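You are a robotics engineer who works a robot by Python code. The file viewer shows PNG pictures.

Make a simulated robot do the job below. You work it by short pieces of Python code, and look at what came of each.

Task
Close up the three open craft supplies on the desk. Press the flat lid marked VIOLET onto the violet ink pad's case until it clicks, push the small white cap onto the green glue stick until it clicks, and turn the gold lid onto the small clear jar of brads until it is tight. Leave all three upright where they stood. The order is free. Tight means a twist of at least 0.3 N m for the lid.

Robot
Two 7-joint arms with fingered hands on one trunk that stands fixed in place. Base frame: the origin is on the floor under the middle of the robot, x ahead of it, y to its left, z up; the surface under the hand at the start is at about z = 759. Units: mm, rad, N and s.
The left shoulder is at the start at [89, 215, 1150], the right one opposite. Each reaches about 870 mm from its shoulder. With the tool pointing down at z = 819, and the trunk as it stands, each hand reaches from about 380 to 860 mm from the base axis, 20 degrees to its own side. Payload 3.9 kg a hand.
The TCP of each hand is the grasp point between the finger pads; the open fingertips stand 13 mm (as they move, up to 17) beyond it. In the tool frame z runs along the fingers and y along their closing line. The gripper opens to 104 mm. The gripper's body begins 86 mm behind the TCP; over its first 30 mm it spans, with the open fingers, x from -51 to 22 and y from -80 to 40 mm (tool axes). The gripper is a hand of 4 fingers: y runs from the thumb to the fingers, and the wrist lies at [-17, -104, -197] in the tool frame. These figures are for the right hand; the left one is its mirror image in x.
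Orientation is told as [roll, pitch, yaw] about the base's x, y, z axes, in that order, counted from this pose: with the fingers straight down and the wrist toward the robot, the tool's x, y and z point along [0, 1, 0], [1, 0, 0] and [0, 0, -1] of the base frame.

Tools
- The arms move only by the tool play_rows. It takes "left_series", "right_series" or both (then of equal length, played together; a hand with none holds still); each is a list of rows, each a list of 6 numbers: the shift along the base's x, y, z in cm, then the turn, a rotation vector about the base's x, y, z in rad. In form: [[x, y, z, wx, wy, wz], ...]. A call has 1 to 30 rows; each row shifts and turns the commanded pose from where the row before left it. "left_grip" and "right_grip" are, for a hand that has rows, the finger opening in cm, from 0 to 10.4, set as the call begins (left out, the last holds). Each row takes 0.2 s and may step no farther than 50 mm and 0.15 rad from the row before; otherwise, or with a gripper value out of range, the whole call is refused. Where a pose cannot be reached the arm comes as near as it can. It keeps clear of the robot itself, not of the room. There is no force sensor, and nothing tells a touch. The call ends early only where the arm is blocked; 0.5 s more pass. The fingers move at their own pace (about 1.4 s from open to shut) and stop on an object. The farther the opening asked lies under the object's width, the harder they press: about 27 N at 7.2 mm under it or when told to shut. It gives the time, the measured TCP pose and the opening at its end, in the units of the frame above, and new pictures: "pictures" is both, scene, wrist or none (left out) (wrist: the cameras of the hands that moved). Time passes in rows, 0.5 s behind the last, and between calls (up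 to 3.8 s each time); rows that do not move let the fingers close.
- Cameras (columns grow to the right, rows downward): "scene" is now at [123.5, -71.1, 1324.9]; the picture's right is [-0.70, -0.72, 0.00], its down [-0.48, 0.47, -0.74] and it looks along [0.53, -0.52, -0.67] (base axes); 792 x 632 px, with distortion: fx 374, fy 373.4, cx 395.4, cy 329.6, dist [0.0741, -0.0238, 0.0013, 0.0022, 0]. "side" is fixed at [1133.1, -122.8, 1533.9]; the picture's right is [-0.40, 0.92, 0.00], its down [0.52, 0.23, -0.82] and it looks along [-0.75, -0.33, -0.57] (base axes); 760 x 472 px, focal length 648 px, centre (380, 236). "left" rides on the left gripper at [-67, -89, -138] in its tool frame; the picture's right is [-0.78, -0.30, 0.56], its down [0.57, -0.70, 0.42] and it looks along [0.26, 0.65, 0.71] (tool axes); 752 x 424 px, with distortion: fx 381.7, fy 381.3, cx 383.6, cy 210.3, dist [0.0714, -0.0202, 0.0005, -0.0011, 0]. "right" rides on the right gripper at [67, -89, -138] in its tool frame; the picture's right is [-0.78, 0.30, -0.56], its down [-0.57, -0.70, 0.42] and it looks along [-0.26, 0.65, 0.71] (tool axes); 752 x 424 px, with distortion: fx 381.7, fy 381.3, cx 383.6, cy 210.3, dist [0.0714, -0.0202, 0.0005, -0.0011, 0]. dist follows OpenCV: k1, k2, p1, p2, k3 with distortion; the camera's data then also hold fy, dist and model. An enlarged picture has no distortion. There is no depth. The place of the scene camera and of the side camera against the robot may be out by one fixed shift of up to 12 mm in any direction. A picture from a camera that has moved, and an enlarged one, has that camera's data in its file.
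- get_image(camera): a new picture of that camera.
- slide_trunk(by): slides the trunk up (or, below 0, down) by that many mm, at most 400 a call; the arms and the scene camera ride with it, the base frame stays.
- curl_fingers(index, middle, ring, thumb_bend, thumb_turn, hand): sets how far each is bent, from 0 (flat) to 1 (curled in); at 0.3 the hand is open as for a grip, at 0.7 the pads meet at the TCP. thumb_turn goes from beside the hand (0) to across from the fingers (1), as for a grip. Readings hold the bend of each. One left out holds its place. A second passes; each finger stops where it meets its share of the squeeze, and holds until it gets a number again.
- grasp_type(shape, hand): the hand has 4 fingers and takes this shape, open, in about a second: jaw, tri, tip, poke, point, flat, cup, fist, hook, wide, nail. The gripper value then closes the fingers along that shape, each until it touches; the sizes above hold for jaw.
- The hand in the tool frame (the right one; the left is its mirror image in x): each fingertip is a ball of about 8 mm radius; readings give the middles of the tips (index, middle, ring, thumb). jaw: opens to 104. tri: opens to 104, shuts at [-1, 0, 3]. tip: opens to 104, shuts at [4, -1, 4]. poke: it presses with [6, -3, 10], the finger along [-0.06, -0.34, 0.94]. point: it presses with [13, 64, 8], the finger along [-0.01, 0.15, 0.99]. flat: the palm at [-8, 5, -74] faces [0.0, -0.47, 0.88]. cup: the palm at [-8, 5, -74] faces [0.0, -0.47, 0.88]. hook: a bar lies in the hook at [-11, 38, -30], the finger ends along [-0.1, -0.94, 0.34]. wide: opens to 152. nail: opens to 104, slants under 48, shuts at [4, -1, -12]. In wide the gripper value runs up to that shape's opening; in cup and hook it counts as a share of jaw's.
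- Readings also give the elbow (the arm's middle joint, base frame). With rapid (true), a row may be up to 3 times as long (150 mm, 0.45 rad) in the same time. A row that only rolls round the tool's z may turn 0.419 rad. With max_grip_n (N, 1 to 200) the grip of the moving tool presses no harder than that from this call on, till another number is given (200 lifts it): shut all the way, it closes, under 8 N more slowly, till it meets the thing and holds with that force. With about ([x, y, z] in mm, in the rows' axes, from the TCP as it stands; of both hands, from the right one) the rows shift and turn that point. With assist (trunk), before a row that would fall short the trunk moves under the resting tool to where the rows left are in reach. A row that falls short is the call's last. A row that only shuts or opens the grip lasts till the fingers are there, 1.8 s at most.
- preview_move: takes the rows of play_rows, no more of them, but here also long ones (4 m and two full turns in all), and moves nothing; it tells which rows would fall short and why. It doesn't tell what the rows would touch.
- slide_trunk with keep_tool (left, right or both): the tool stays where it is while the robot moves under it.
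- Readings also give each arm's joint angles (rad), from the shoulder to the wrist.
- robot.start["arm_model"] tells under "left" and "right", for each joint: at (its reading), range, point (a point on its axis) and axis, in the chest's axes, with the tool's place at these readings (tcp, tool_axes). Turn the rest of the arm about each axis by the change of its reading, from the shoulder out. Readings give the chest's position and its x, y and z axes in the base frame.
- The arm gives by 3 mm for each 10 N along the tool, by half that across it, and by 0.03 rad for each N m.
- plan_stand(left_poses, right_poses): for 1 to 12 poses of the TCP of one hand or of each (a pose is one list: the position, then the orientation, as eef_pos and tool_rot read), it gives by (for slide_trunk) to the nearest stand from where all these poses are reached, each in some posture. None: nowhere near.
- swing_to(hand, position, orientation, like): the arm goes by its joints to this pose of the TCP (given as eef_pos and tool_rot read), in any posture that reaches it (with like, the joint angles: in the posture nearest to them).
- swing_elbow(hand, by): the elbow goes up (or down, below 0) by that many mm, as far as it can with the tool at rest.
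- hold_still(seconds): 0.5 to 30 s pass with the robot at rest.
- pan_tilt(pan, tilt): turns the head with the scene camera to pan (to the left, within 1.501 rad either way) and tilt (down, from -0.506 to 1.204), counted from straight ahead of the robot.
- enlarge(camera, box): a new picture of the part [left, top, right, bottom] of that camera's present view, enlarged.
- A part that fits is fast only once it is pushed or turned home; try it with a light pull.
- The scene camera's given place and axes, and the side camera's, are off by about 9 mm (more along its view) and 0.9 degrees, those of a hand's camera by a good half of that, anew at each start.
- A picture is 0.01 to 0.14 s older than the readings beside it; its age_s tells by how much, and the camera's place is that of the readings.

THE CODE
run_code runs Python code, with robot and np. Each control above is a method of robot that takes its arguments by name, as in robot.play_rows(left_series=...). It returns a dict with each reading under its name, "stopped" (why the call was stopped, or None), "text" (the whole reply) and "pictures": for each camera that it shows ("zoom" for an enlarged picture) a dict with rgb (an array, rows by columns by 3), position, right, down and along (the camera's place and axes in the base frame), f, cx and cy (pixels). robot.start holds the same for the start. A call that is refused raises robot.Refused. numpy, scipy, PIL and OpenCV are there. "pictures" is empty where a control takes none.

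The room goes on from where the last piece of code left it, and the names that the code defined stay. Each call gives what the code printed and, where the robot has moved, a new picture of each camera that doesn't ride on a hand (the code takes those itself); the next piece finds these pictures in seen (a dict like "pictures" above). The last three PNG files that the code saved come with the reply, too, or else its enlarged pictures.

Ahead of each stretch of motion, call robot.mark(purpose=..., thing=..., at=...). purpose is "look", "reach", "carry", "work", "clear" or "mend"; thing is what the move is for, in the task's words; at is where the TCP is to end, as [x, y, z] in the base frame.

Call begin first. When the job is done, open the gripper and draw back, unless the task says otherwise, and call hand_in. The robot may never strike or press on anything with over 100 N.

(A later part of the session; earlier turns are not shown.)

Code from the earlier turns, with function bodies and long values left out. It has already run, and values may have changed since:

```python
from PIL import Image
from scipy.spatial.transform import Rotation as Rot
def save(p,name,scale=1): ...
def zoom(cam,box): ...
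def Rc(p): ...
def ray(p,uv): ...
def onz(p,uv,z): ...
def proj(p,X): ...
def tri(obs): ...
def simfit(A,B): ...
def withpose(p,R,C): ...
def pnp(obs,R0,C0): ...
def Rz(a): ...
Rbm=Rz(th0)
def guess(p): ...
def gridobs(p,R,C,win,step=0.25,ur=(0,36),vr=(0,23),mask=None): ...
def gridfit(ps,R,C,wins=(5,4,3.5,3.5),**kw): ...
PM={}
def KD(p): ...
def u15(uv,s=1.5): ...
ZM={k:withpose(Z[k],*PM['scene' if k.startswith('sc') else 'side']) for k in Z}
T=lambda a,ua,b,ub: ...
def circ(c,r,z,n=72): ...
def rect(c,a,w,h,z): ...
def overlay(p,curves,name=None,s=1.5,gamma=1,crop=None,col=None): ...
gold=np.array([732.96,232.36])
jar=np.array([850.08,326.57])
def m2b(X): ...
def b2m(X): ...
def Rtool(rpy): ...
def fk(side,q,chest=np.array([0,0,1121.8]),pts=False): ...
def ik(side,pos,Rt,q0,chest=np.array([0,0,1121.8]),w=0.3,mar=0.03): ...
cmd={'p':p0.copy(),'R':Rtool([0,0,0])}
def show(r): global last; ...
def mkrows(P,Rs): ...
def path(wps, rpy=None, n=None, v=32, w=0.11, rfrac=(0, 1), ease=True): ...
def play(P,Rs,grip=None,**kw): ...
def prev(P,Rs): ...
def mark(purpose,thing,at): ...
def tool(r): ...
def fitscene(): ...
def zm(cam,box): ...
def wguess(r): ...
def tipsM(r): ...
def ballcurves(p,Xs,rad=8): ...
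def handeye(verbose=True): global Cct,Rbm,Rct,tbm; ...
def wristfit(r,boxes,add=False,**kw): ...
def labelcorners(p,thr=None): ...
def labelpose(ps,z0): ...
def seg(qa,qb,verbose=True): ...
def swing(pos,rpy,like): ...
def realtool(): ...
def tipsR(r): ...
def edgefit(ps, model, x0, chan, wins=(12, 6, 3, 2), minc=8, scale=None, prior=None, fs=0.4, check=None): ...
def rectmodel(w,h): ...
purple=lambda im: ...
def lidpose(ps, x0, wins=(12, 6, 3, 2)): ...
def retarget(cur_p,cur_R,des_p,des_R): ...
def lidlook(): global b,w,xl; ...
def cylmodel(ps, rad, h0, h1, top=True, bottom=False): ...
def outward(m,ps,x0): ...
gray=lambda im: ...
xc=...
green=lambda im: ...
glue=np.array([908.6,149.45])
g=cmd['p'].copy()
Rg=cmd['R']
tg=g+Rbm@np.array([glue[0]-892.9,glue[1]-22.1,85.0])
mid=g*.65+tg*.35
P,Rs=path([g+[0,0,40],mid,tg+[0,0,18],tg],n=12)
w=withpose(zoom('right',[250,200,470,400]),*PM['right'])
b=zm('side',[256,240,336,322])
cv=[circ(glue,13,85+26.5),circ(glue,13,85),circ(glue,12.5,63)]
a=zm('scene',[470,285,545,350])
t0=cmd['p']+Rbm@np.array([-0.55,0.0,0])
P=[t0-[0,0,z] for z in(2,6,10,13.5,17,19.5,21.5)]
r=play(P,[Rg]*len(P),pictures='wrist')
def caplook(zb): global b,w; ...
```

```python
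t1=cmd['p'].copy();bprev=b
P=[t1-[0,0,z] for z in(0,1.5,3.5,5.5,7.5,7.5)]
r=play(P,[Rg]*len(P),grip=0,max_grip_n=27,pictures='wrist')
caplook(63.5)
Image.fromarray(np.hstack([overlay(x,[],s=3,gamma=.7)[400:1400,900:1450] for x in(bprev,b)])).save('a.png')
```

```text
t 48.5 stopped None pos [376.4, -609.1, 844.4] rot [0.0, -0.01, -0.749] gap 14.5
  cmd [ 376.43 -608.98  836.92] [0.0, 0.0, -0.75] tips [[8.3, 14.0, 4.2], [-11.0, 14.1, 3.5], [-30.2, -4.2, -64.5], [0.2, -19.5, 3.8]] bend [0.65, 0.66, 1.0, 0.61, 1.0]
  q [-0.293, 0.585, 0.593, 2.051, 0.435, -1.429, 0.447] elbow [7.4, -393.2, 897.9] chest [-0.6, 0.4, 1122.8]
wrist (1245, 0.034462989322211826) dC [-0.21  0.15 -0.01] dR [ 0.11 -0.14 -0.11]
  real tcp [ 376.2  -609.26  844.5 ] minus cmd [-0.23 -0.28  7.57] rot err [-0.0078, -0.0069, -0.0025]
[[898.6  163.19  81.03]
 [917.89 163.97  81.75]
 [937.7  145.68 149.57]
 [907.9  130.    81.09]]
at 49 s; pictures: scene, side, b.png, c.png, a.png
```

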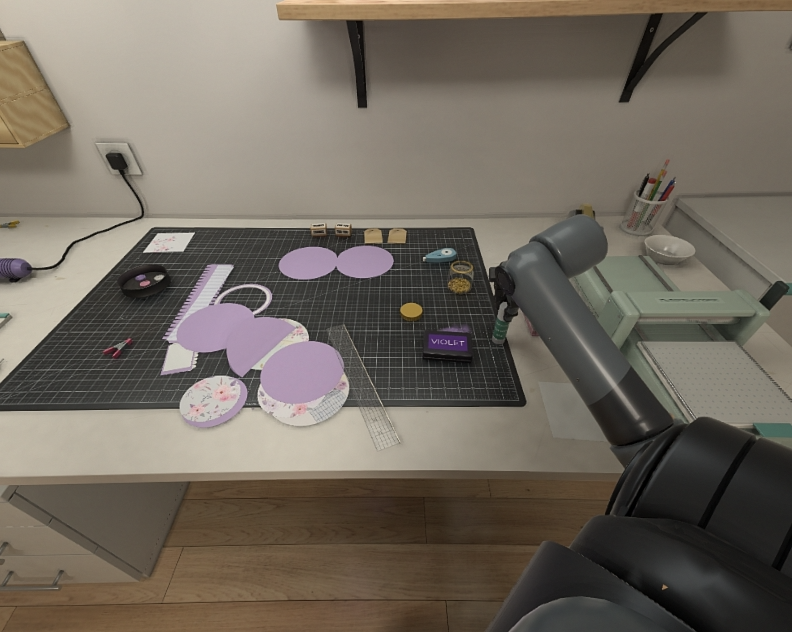

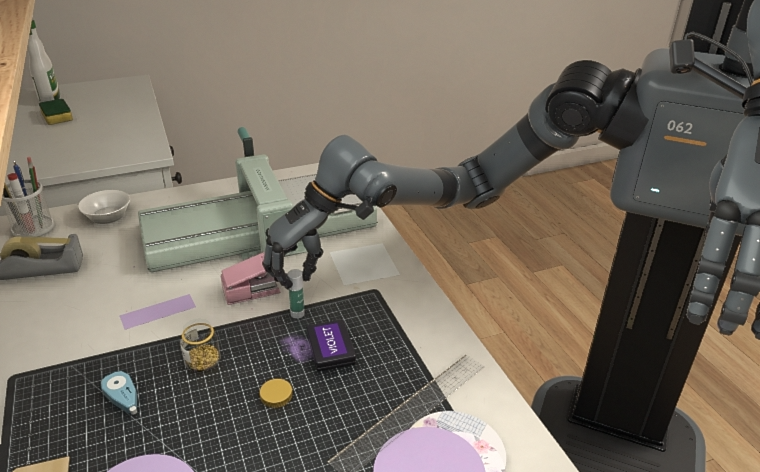

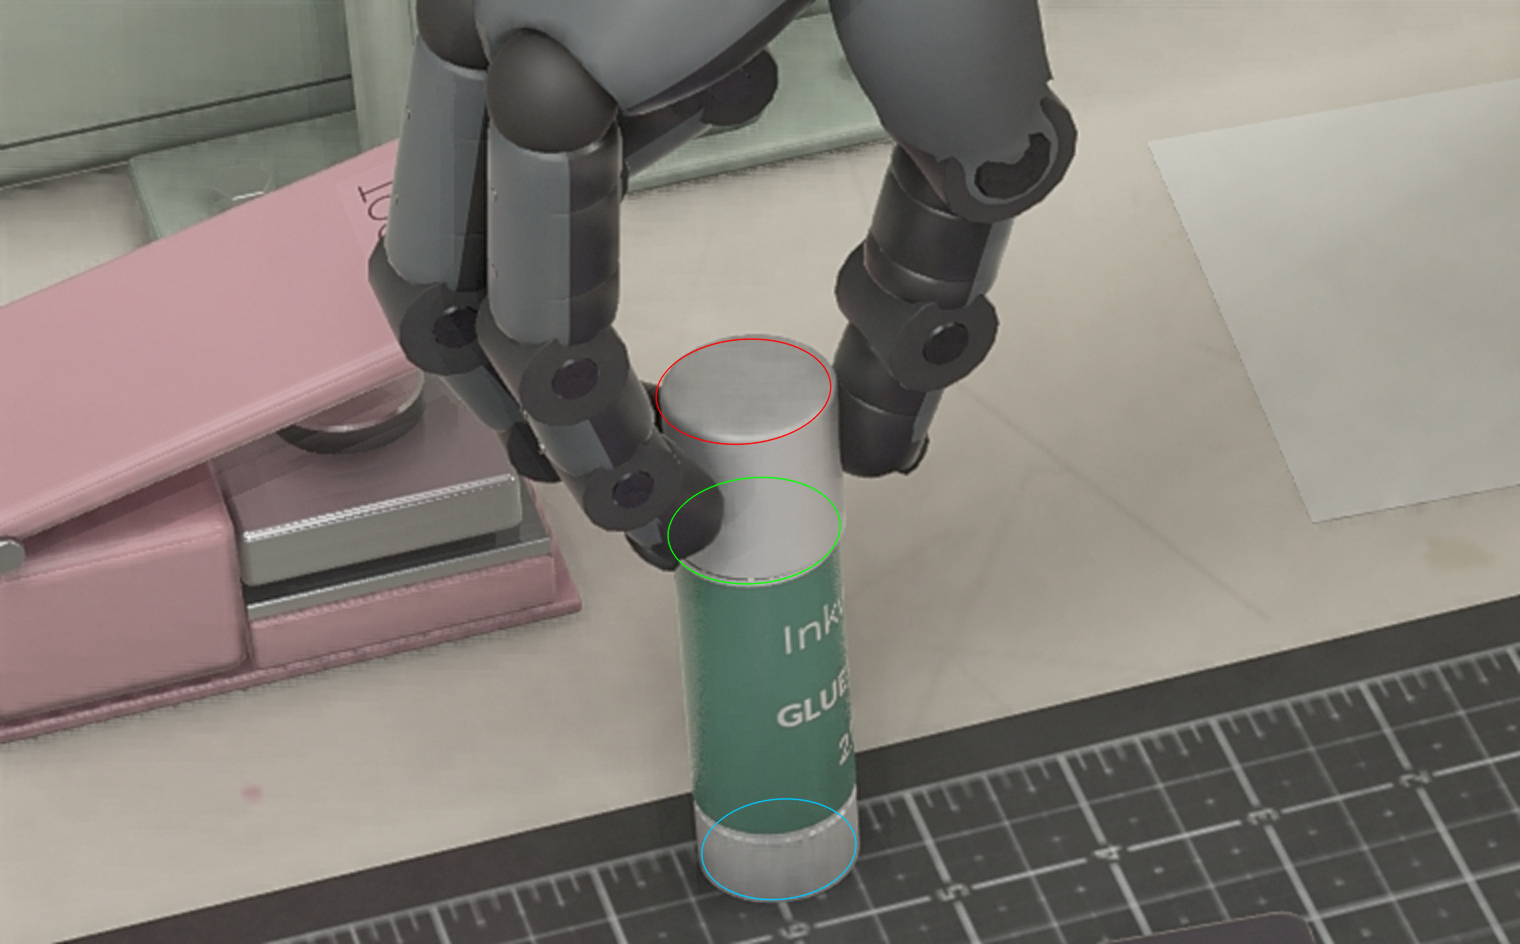

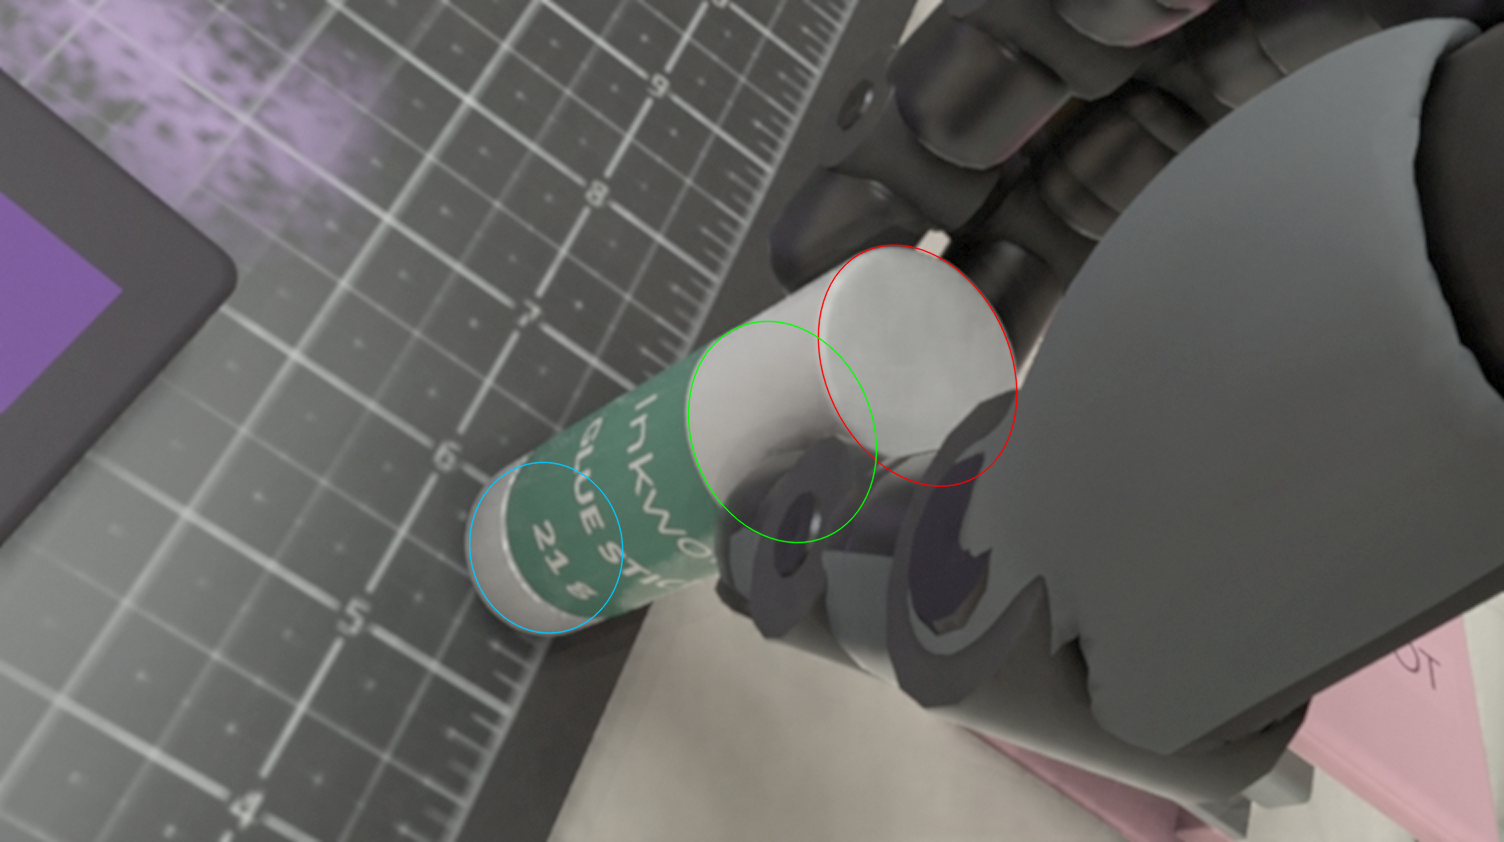

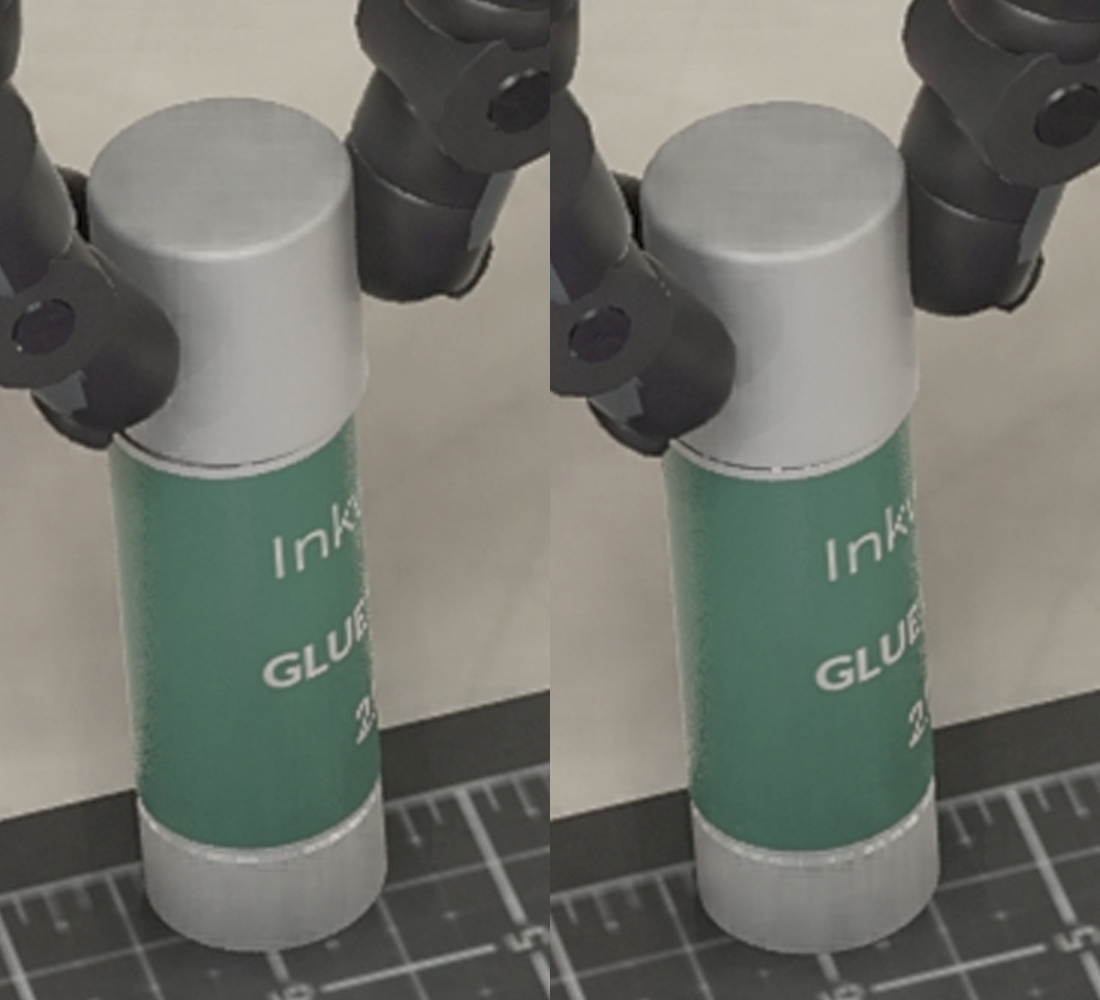

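```python
bprev=b
P=[t1+[0,0,z] for z in(-4,-1,1,2.6)]
r=play(P,[Rg]*len(P),pictures='wrist')
caplook(66.3)
Image.fromarray(np.hstack([overlay(x,[],s=3,gamma=.7)[400:1400,900:1450] for x in(bprev,b)])).save('a.png')
```

```text
t 49.6 stopped None pos [377.4, -608.5, 844.9] rot [0.003, -0.001, -0.751] gap 13.7
  cmd [ 376.43 -608.98  847.02] [0.0, 0.0, -0.75] tips [[8.5, 14.4, 5.5], [-11.0, 14.1, 3.5], [-30.2, -4.2, -64.5], [0.2, -19.5, 3.8]] bend [0.65, 0.66, 1.0, 0.61, 1.0]
  q [-0.29, 0.59, 0.599, 2.056, 0.445, -1.449, 0.449] elbow [9.2, -397.1, 894.7] chest [-0.1, -0.3, 1122.7]
wrist (1243, 0.03419213501533313) dC [ 0.56 -0.22  1.42] dR [ 0.14 -0.12  0.08]
  real tcp [ 376.31 -608.96  846.43] minus cmd [-0.12  0.02 -0.6 ] rot err [0.0001, 0.0002, -0.0022]
[[898.1  163.4   81.52]
 [917.6  163.8   83.52]
 [937.46 146.23 151.52]
 [907.62 129.82  83.23]]
at 50 s; pictures: scene, side, b.png, c.png, a.png
```

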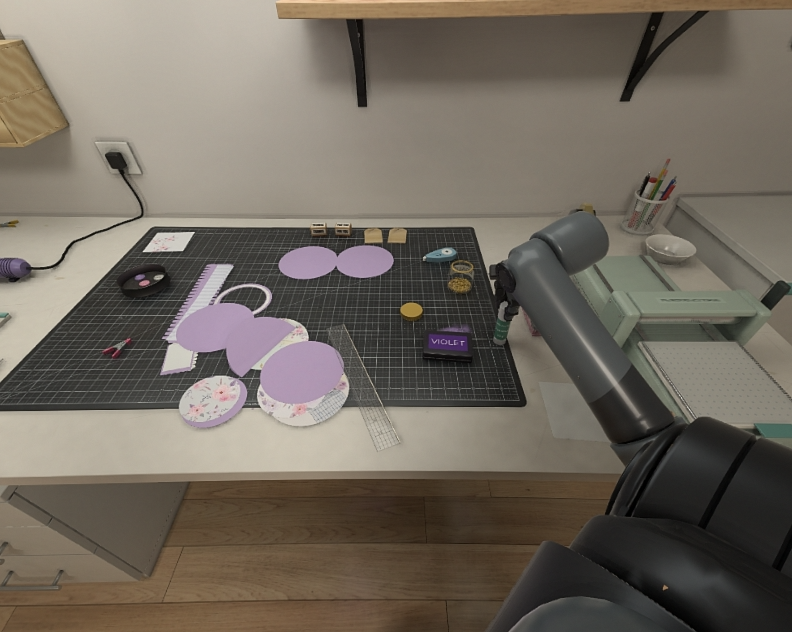

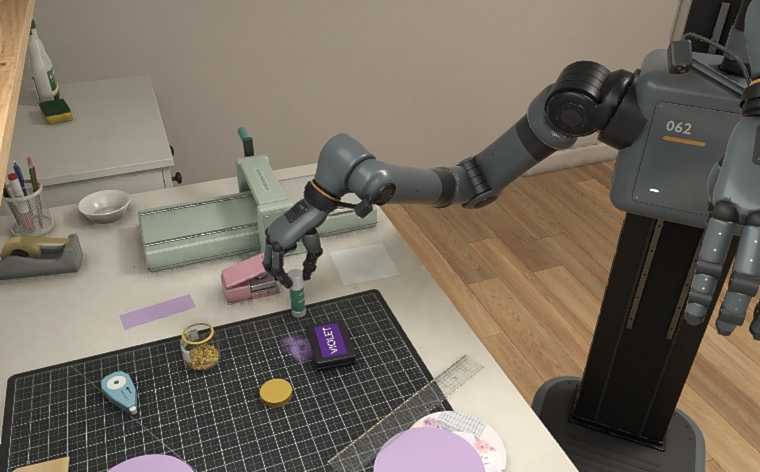

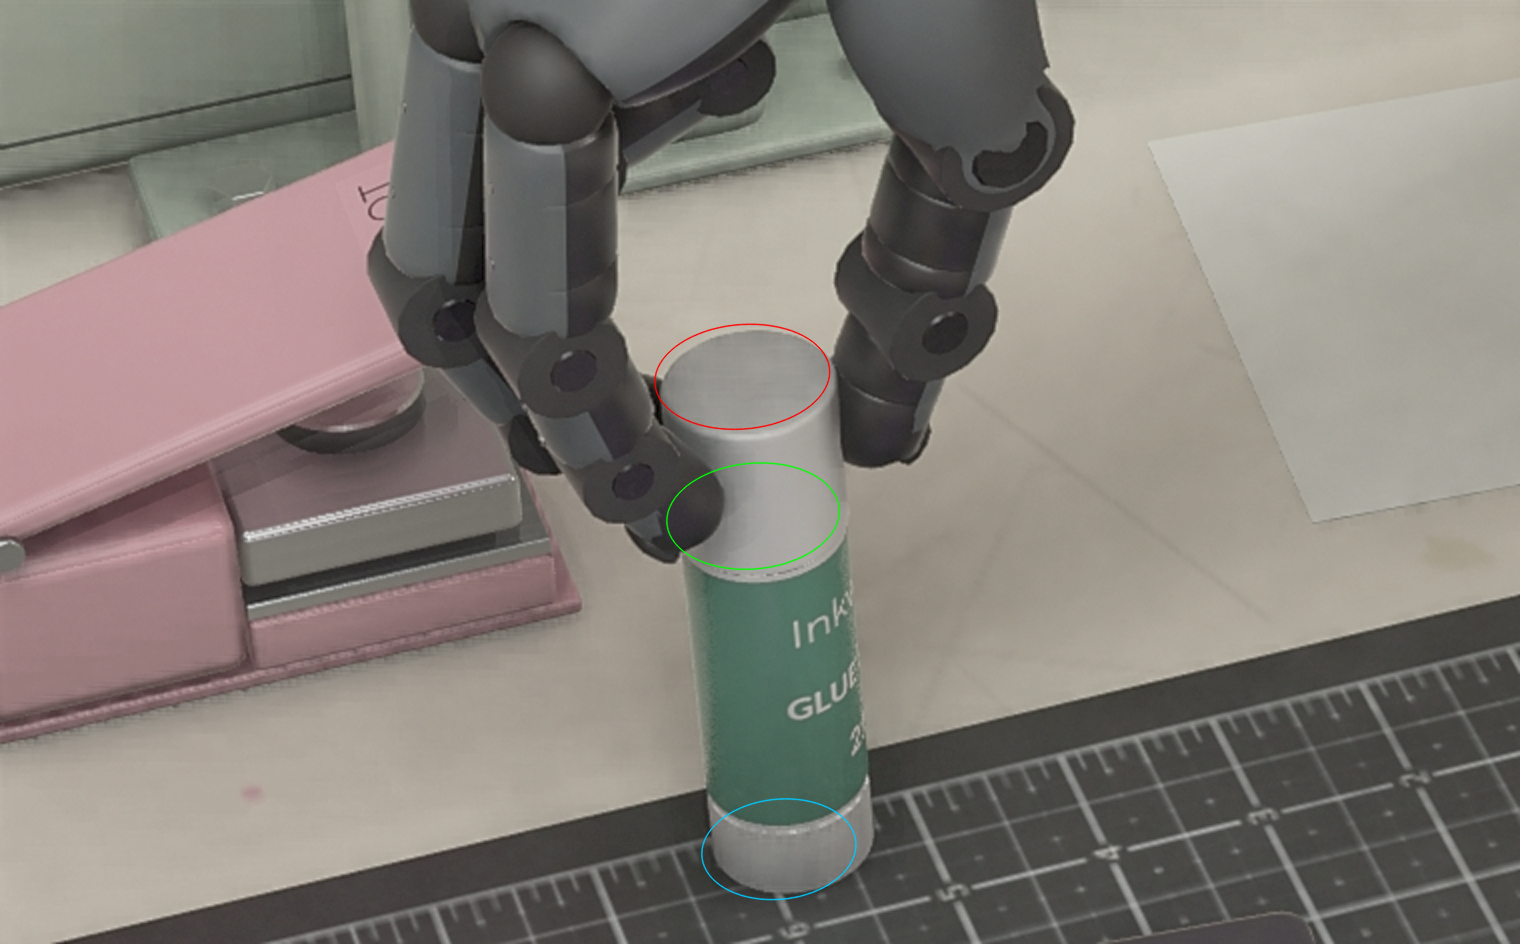

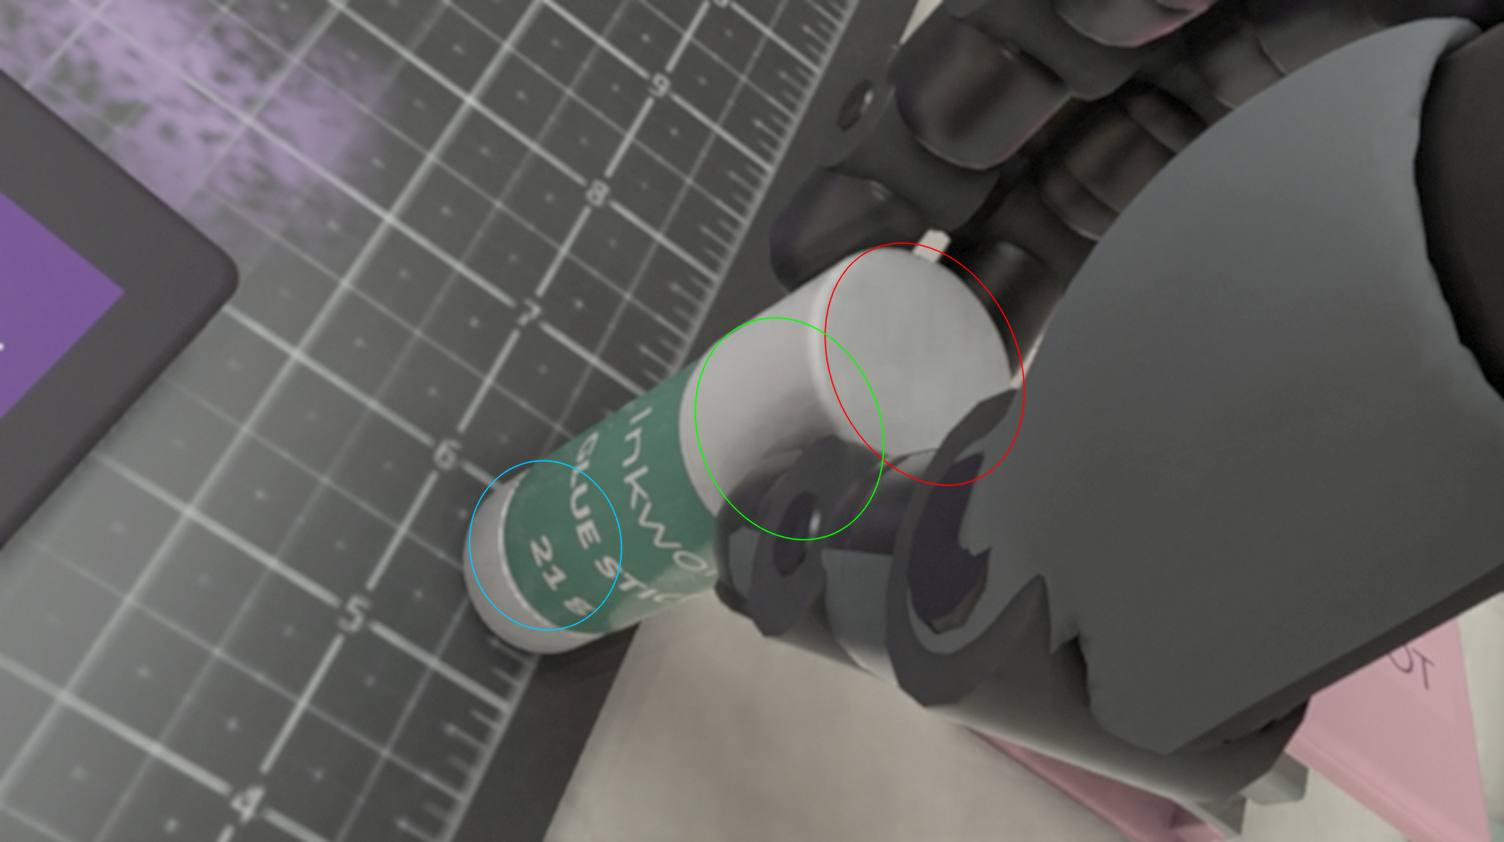

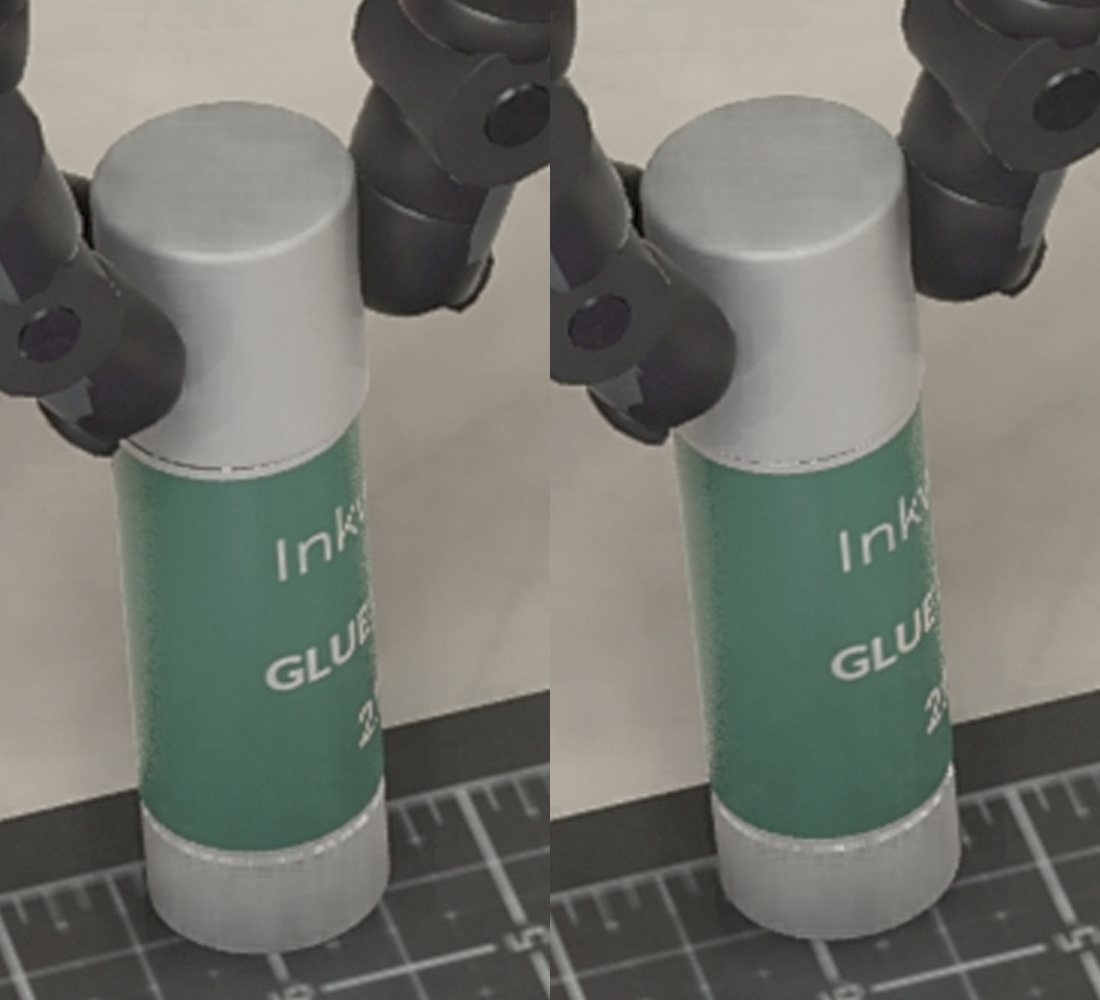

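```python
mark('clear','green glue stick',t1+[0,0,32])
Rs_=Rot.from_rotvec(Rbm@np.array([0.016,0.004,0])).as_matrix()@Rg
P=[t1+[0,0,z] for z in(1.4,0.1)]
r=play(P,[Rs_]*2)
bprev=zm('side',[256,240,336,322])
r=play([P[-1]],[Rs_],grip=42)
b=zm('side',[256,240,336,322])
Image.fromarray(np.hstack([overlay(x,[circ(glue,12,0)],s=3,gamma=.7)[400:1400,800:1550] for x in(bprev,b)])).save('a.png')
handeye()
# gold lid and jar, refined
ps=[ZM['sc_a'],ZM['si_a']]
yellow=lambda im: im[...,0]-im[...,2]
x0=[gold[0],gold[1],11.5,0,0,24.4]
xgl,n,e=edgefit(ps,outward(cylmodel(ps,24.4,-11.5,0),ps,x0),x0,yellow,wins=(5,3,2),scale=[1,1,1,.01,.01,1],prior=lambda x:x[3:5]*1e3);print('gold',xgl,n,e)
ps=[ZM['sc_j'],ZM['si_j']]
def ringm(x,j):
    a=np.linspace(0,2*np.pi,80,endpoint=False);f=lambda a:np.c_[x[0]+x[3]*np.cos(a),x[1]+x[3]*np.sin(a),x[2]+0*a];return f(a),f(a-.01)
x0=[jar[0],jar[1],60.2,24.8]
xj,n,e=edgefit(ps,outward(ringm,ps,x0),x0,yellow,wins=(6,4,3),scale=[1,1,1,1]);print('ring',xj,n,e)
```

```text
t 50.4 stopped None pos [377.5, -609.0, 844.5] rot [0.002, -0.017, -0.75] gap 13.6
  cmd [ 376.43 -608.98  844.52] [0.0034, -0.0161, -0.75] tips [[8.5, 14.4, 5.5], [-11.0, 14.1, 3.5], [-30.3, -4.1, -64.8], [0.2, -19.5, 3.8]] bend [0.65, 0.66, 1.0, 0.61, 1.0]
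  q [-0.295, 0.581, 0.595, 2.059, 0.431, -1.428, 0.447] elbow [7.7, -392.2, 892.5] chest [-0.7, -0.7, 1122.3]
t 51.9 stopped None pos [376.3, -608.6, 842.8] rot [-0.001, -0.013, -0.75] gap 40.6
  cmd [ 376.43 -608.98  844.52] [0.0034, -0.0161, -0.75] tips [[9.0, 29.2, 4.1], [-10.8, 28.8, 4.4], [-30.7, -7.3, -55.3], [0.2, -30.1, 3.2]] bend [0.54, 0.54, 0.95, 0.54, 1.0]
  q [-0.297, 0.579, 0.593, 2.058, 0.431, -1.426, 0.447] elbow [7.7, -392.2, 892.5] chest [-0.2, -1.2, 1122.2]
yaw -135.0946856539657 mat pt [ 445.48 -544.7   759.4 ] cam rot [-0.17 -0.48  0.16] cam off [ 3.63 -2.64  1.41]
[[ 0.73  0.11  0.17  0.37  0.32  0.77]
 [-0.02 -0.68 -2.09 -0.08 -0.62  0.63]
 [-0.3   0.38 -0.61  0.72  0.04  0.61]
 [-0.17 -0.21  1.33  0.16 -0.31 -0.17]
 [-0.55 -0.07  1.7  -0.1  -0.53 -0.49]
 [ 0.01  0.09  0.9  -1.12  0.65 -1.2 ]
 [ 1.17  0.97 -0.88  0.23  0.26  0.04]
 [-0.51 -0.54 -0.47  0.42  0.73 -0.15]]
gold [732.91 232.66  11.55  -0.    -0.    24.81] [73, 80] 0.23960624002697112
ring [849.83 326.66  60.32  24.93] [80, 80] 0.8207578770235764
at 52 s; pictures: scene, side, a.png
```

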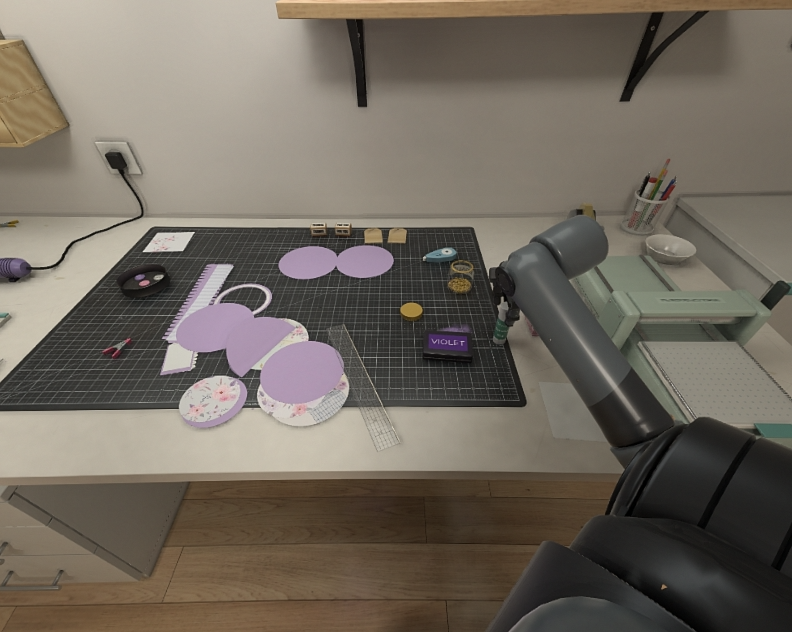

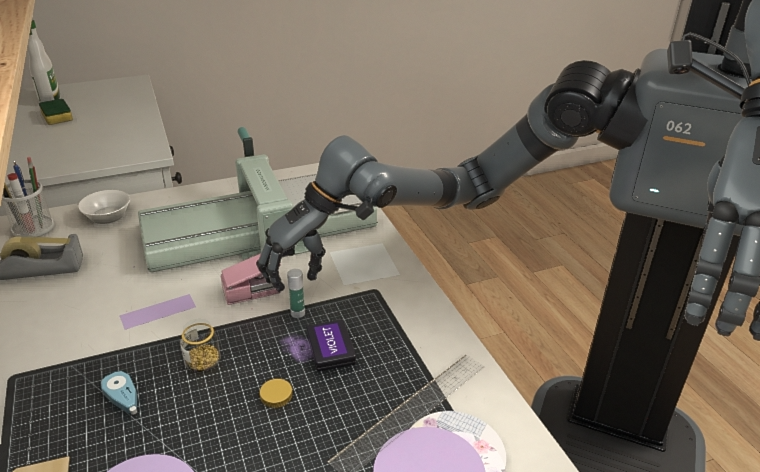

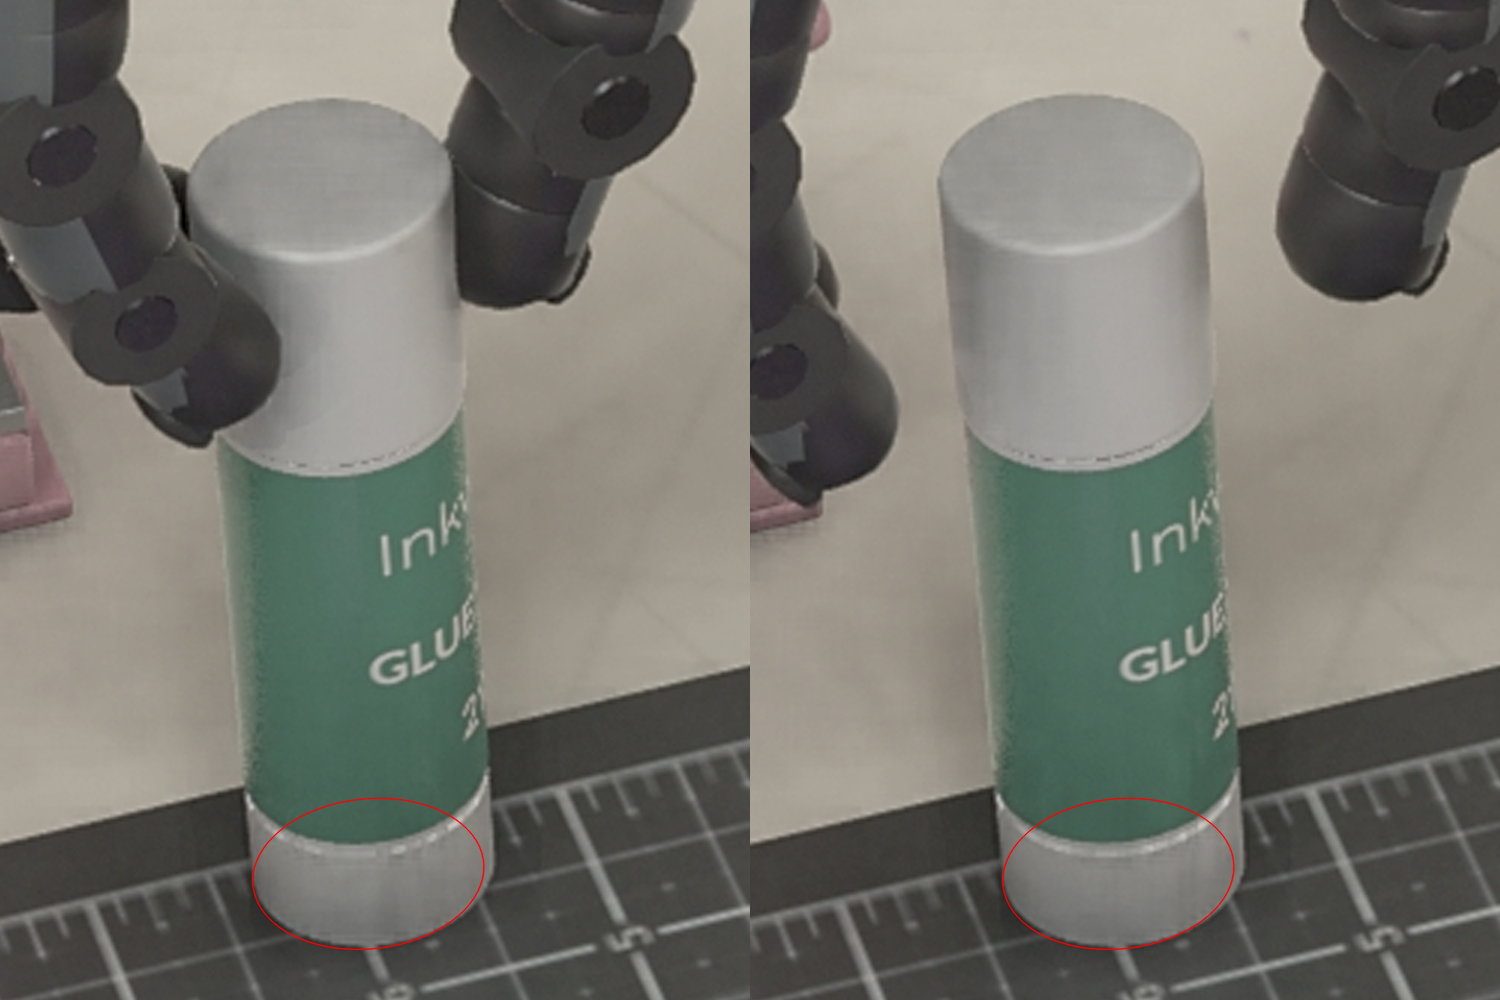

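```python
gold=xgl[:2].copy();jar=np.array([849.95,326.6])
goldB=m2b(gold);jarB=m2b(jar);print(goldB,jarB)
for y0 in(0.0,0.1,0.2):
    W=[cmd['p']+[0,0,35],goldB+[0,0,40],goldB+[0,0,14],goldB+[0,0,105],jarB+[0,0,105],jarB+[0,0,78]]
    Rw=[cmd['R']]+[Rtool([0,0,y0])]*5
    for k in range(1,17): W.append(jarB+[0,0,74]);Rw.append(Rtool([0,0,y0-0.15*k]))
    print(y0,robot.preview_move(right_series=mkrows(W,Rw))['text'].split('\n')[0])
```

```text
[ 558.71 -545.15  759.41] [ 542.14 -694.31  759.5 ]
0.0 right hand would fall short: row 22 (row 22: the arm is stretched; short by 0.0 mm and 0.175 rad; no clear posture reaches the last pose from here; it does with the tool turned by [-0.017, -0.524, 0.0] rad about the base axes; with assist the robot looks for a place from which the rows are in reach)
0.1 right hand would fall short: row 22 (row 22: the arm is stretched; short by 0.0 mm and 0.087 rad; the last pose is in reach with the trunk moved by -50.0 mm; with assist the robot looks for a place from which the rows are in reach)
0.2 every row is in reach
at 52 s; pictures: scene, side
```

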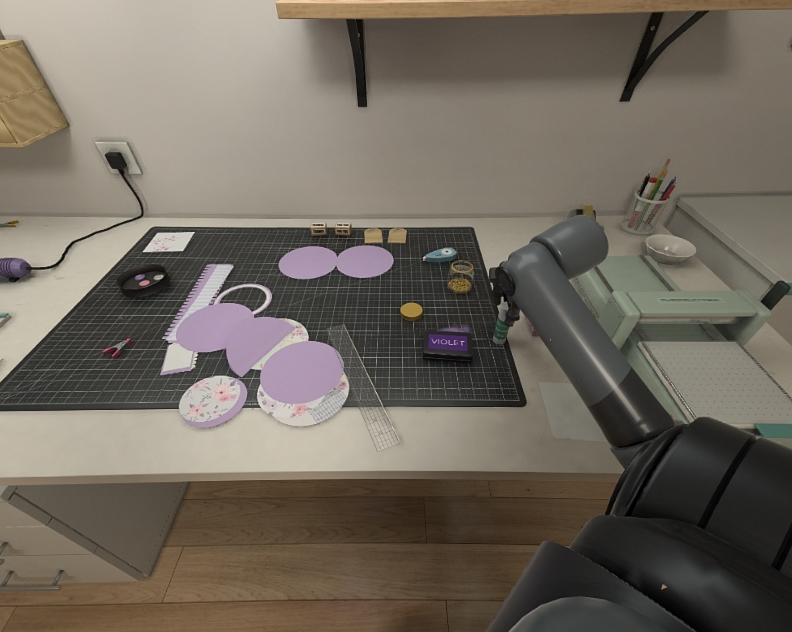

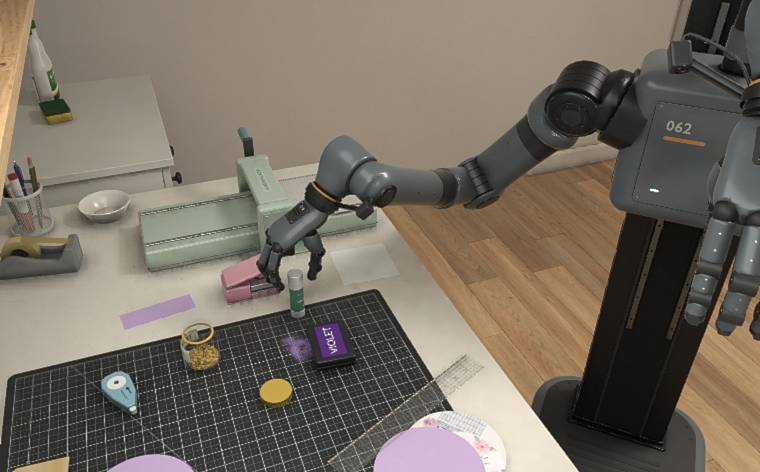

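```python
y0=0.12
Rg=Rtool([0,-0.012,y0])
tg=goldB-Rg@np.array([-0.5,0.3,0]);tg[2]=774.0
mark('reach','gold lid',tg)
p=cmd['p'].copy()
mid=p*.6+tg*.4;mid[2]=888
P,Rs=path([p+[0,0,48],mid,tg+[0,0,60],tg+[0,0,6]],Rg,n=13,rfrac=(.14,.8))
P=list(P)+[tg+[0,0,2],tg];Rs=Rs+[Rg,Rg];prev(P,Rs)
print(np.array([b2m(x) for x in P])[:6])
r=play(P,Rs,grip=64,pictures='wrist')
BX=[[0,100,400,424],[100,0,500,220],[400,0,752,260]]
wz=wristfit(r,BX);pt,Rt=realtool();print(tipsR(r),gold)
print(fitscene())
w=withpose(zoom('right',[260,170,500,410]),*PM['right']);b=zm('side',[230,350,330,425]);a=zm('scene',[375,275,455,340])
for x,n in((a,'a.png'),(b,'b.png'),(w,'c.png')): overlay(x,ballcurves(x,tipsR(r)[[0,1,3]])+[circ(gold,24.5,11.5)],n,gamma=.7)
```

```text
every row is in reach
[[907.11 149.23  90.34]
 [906.91 149.34 106.05]
 [896.34 154.38 127.68]
 [872.13 165.9  130.83]
 [847.83 177.46 126.77]
 [824.2  188.69 119.24]]
t 55.0 stopped None pos [559.1, -543.0, 775.1] rot [0.001, -0.012, 0.116] gap 64.5
  cmd [ 558.36 -544.69  774.  ] [-0.0, -0.012, 0.12] tips [[10.1, 40.1, 3.8], [-10.4, 40.4, 4.7], [-29.7, -6.9, -53.9], [-0.7, -41.1, 2.5]] bend [0.45, 0.45, 0.95, 0.46, 0.99]
  q [0.145, 0.771, 0.241, 1.475, 0.923, -1.178, -0.335] elbow [138.5, -425.9, 925.2] chest [-0.3, -1.2, 1122.2]
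wrist (1214, 0.027948358838238922) dC [ 1.53  1.9  -0.2 ] dR [ 0.14 -0.04  0.03]
  real tcp [ 559.09 -545.79  774.85] minus cmd [ 0.73 -1.1   0.85] rot err [-0.0007, 0.0016, -0.0053]
[[695.35 250.35  12.05]
 [707.83 266.62  11.15]
 [757.37 252.06  69.26]
 [765.75 208.46  12.52]] [732.91 232.66]
(array([ 700.78, -395.89,  547.62]), (4921, 0.02092611552338845))
at 55 s; pictures: scene, side, a.png, b.png, c.png
```

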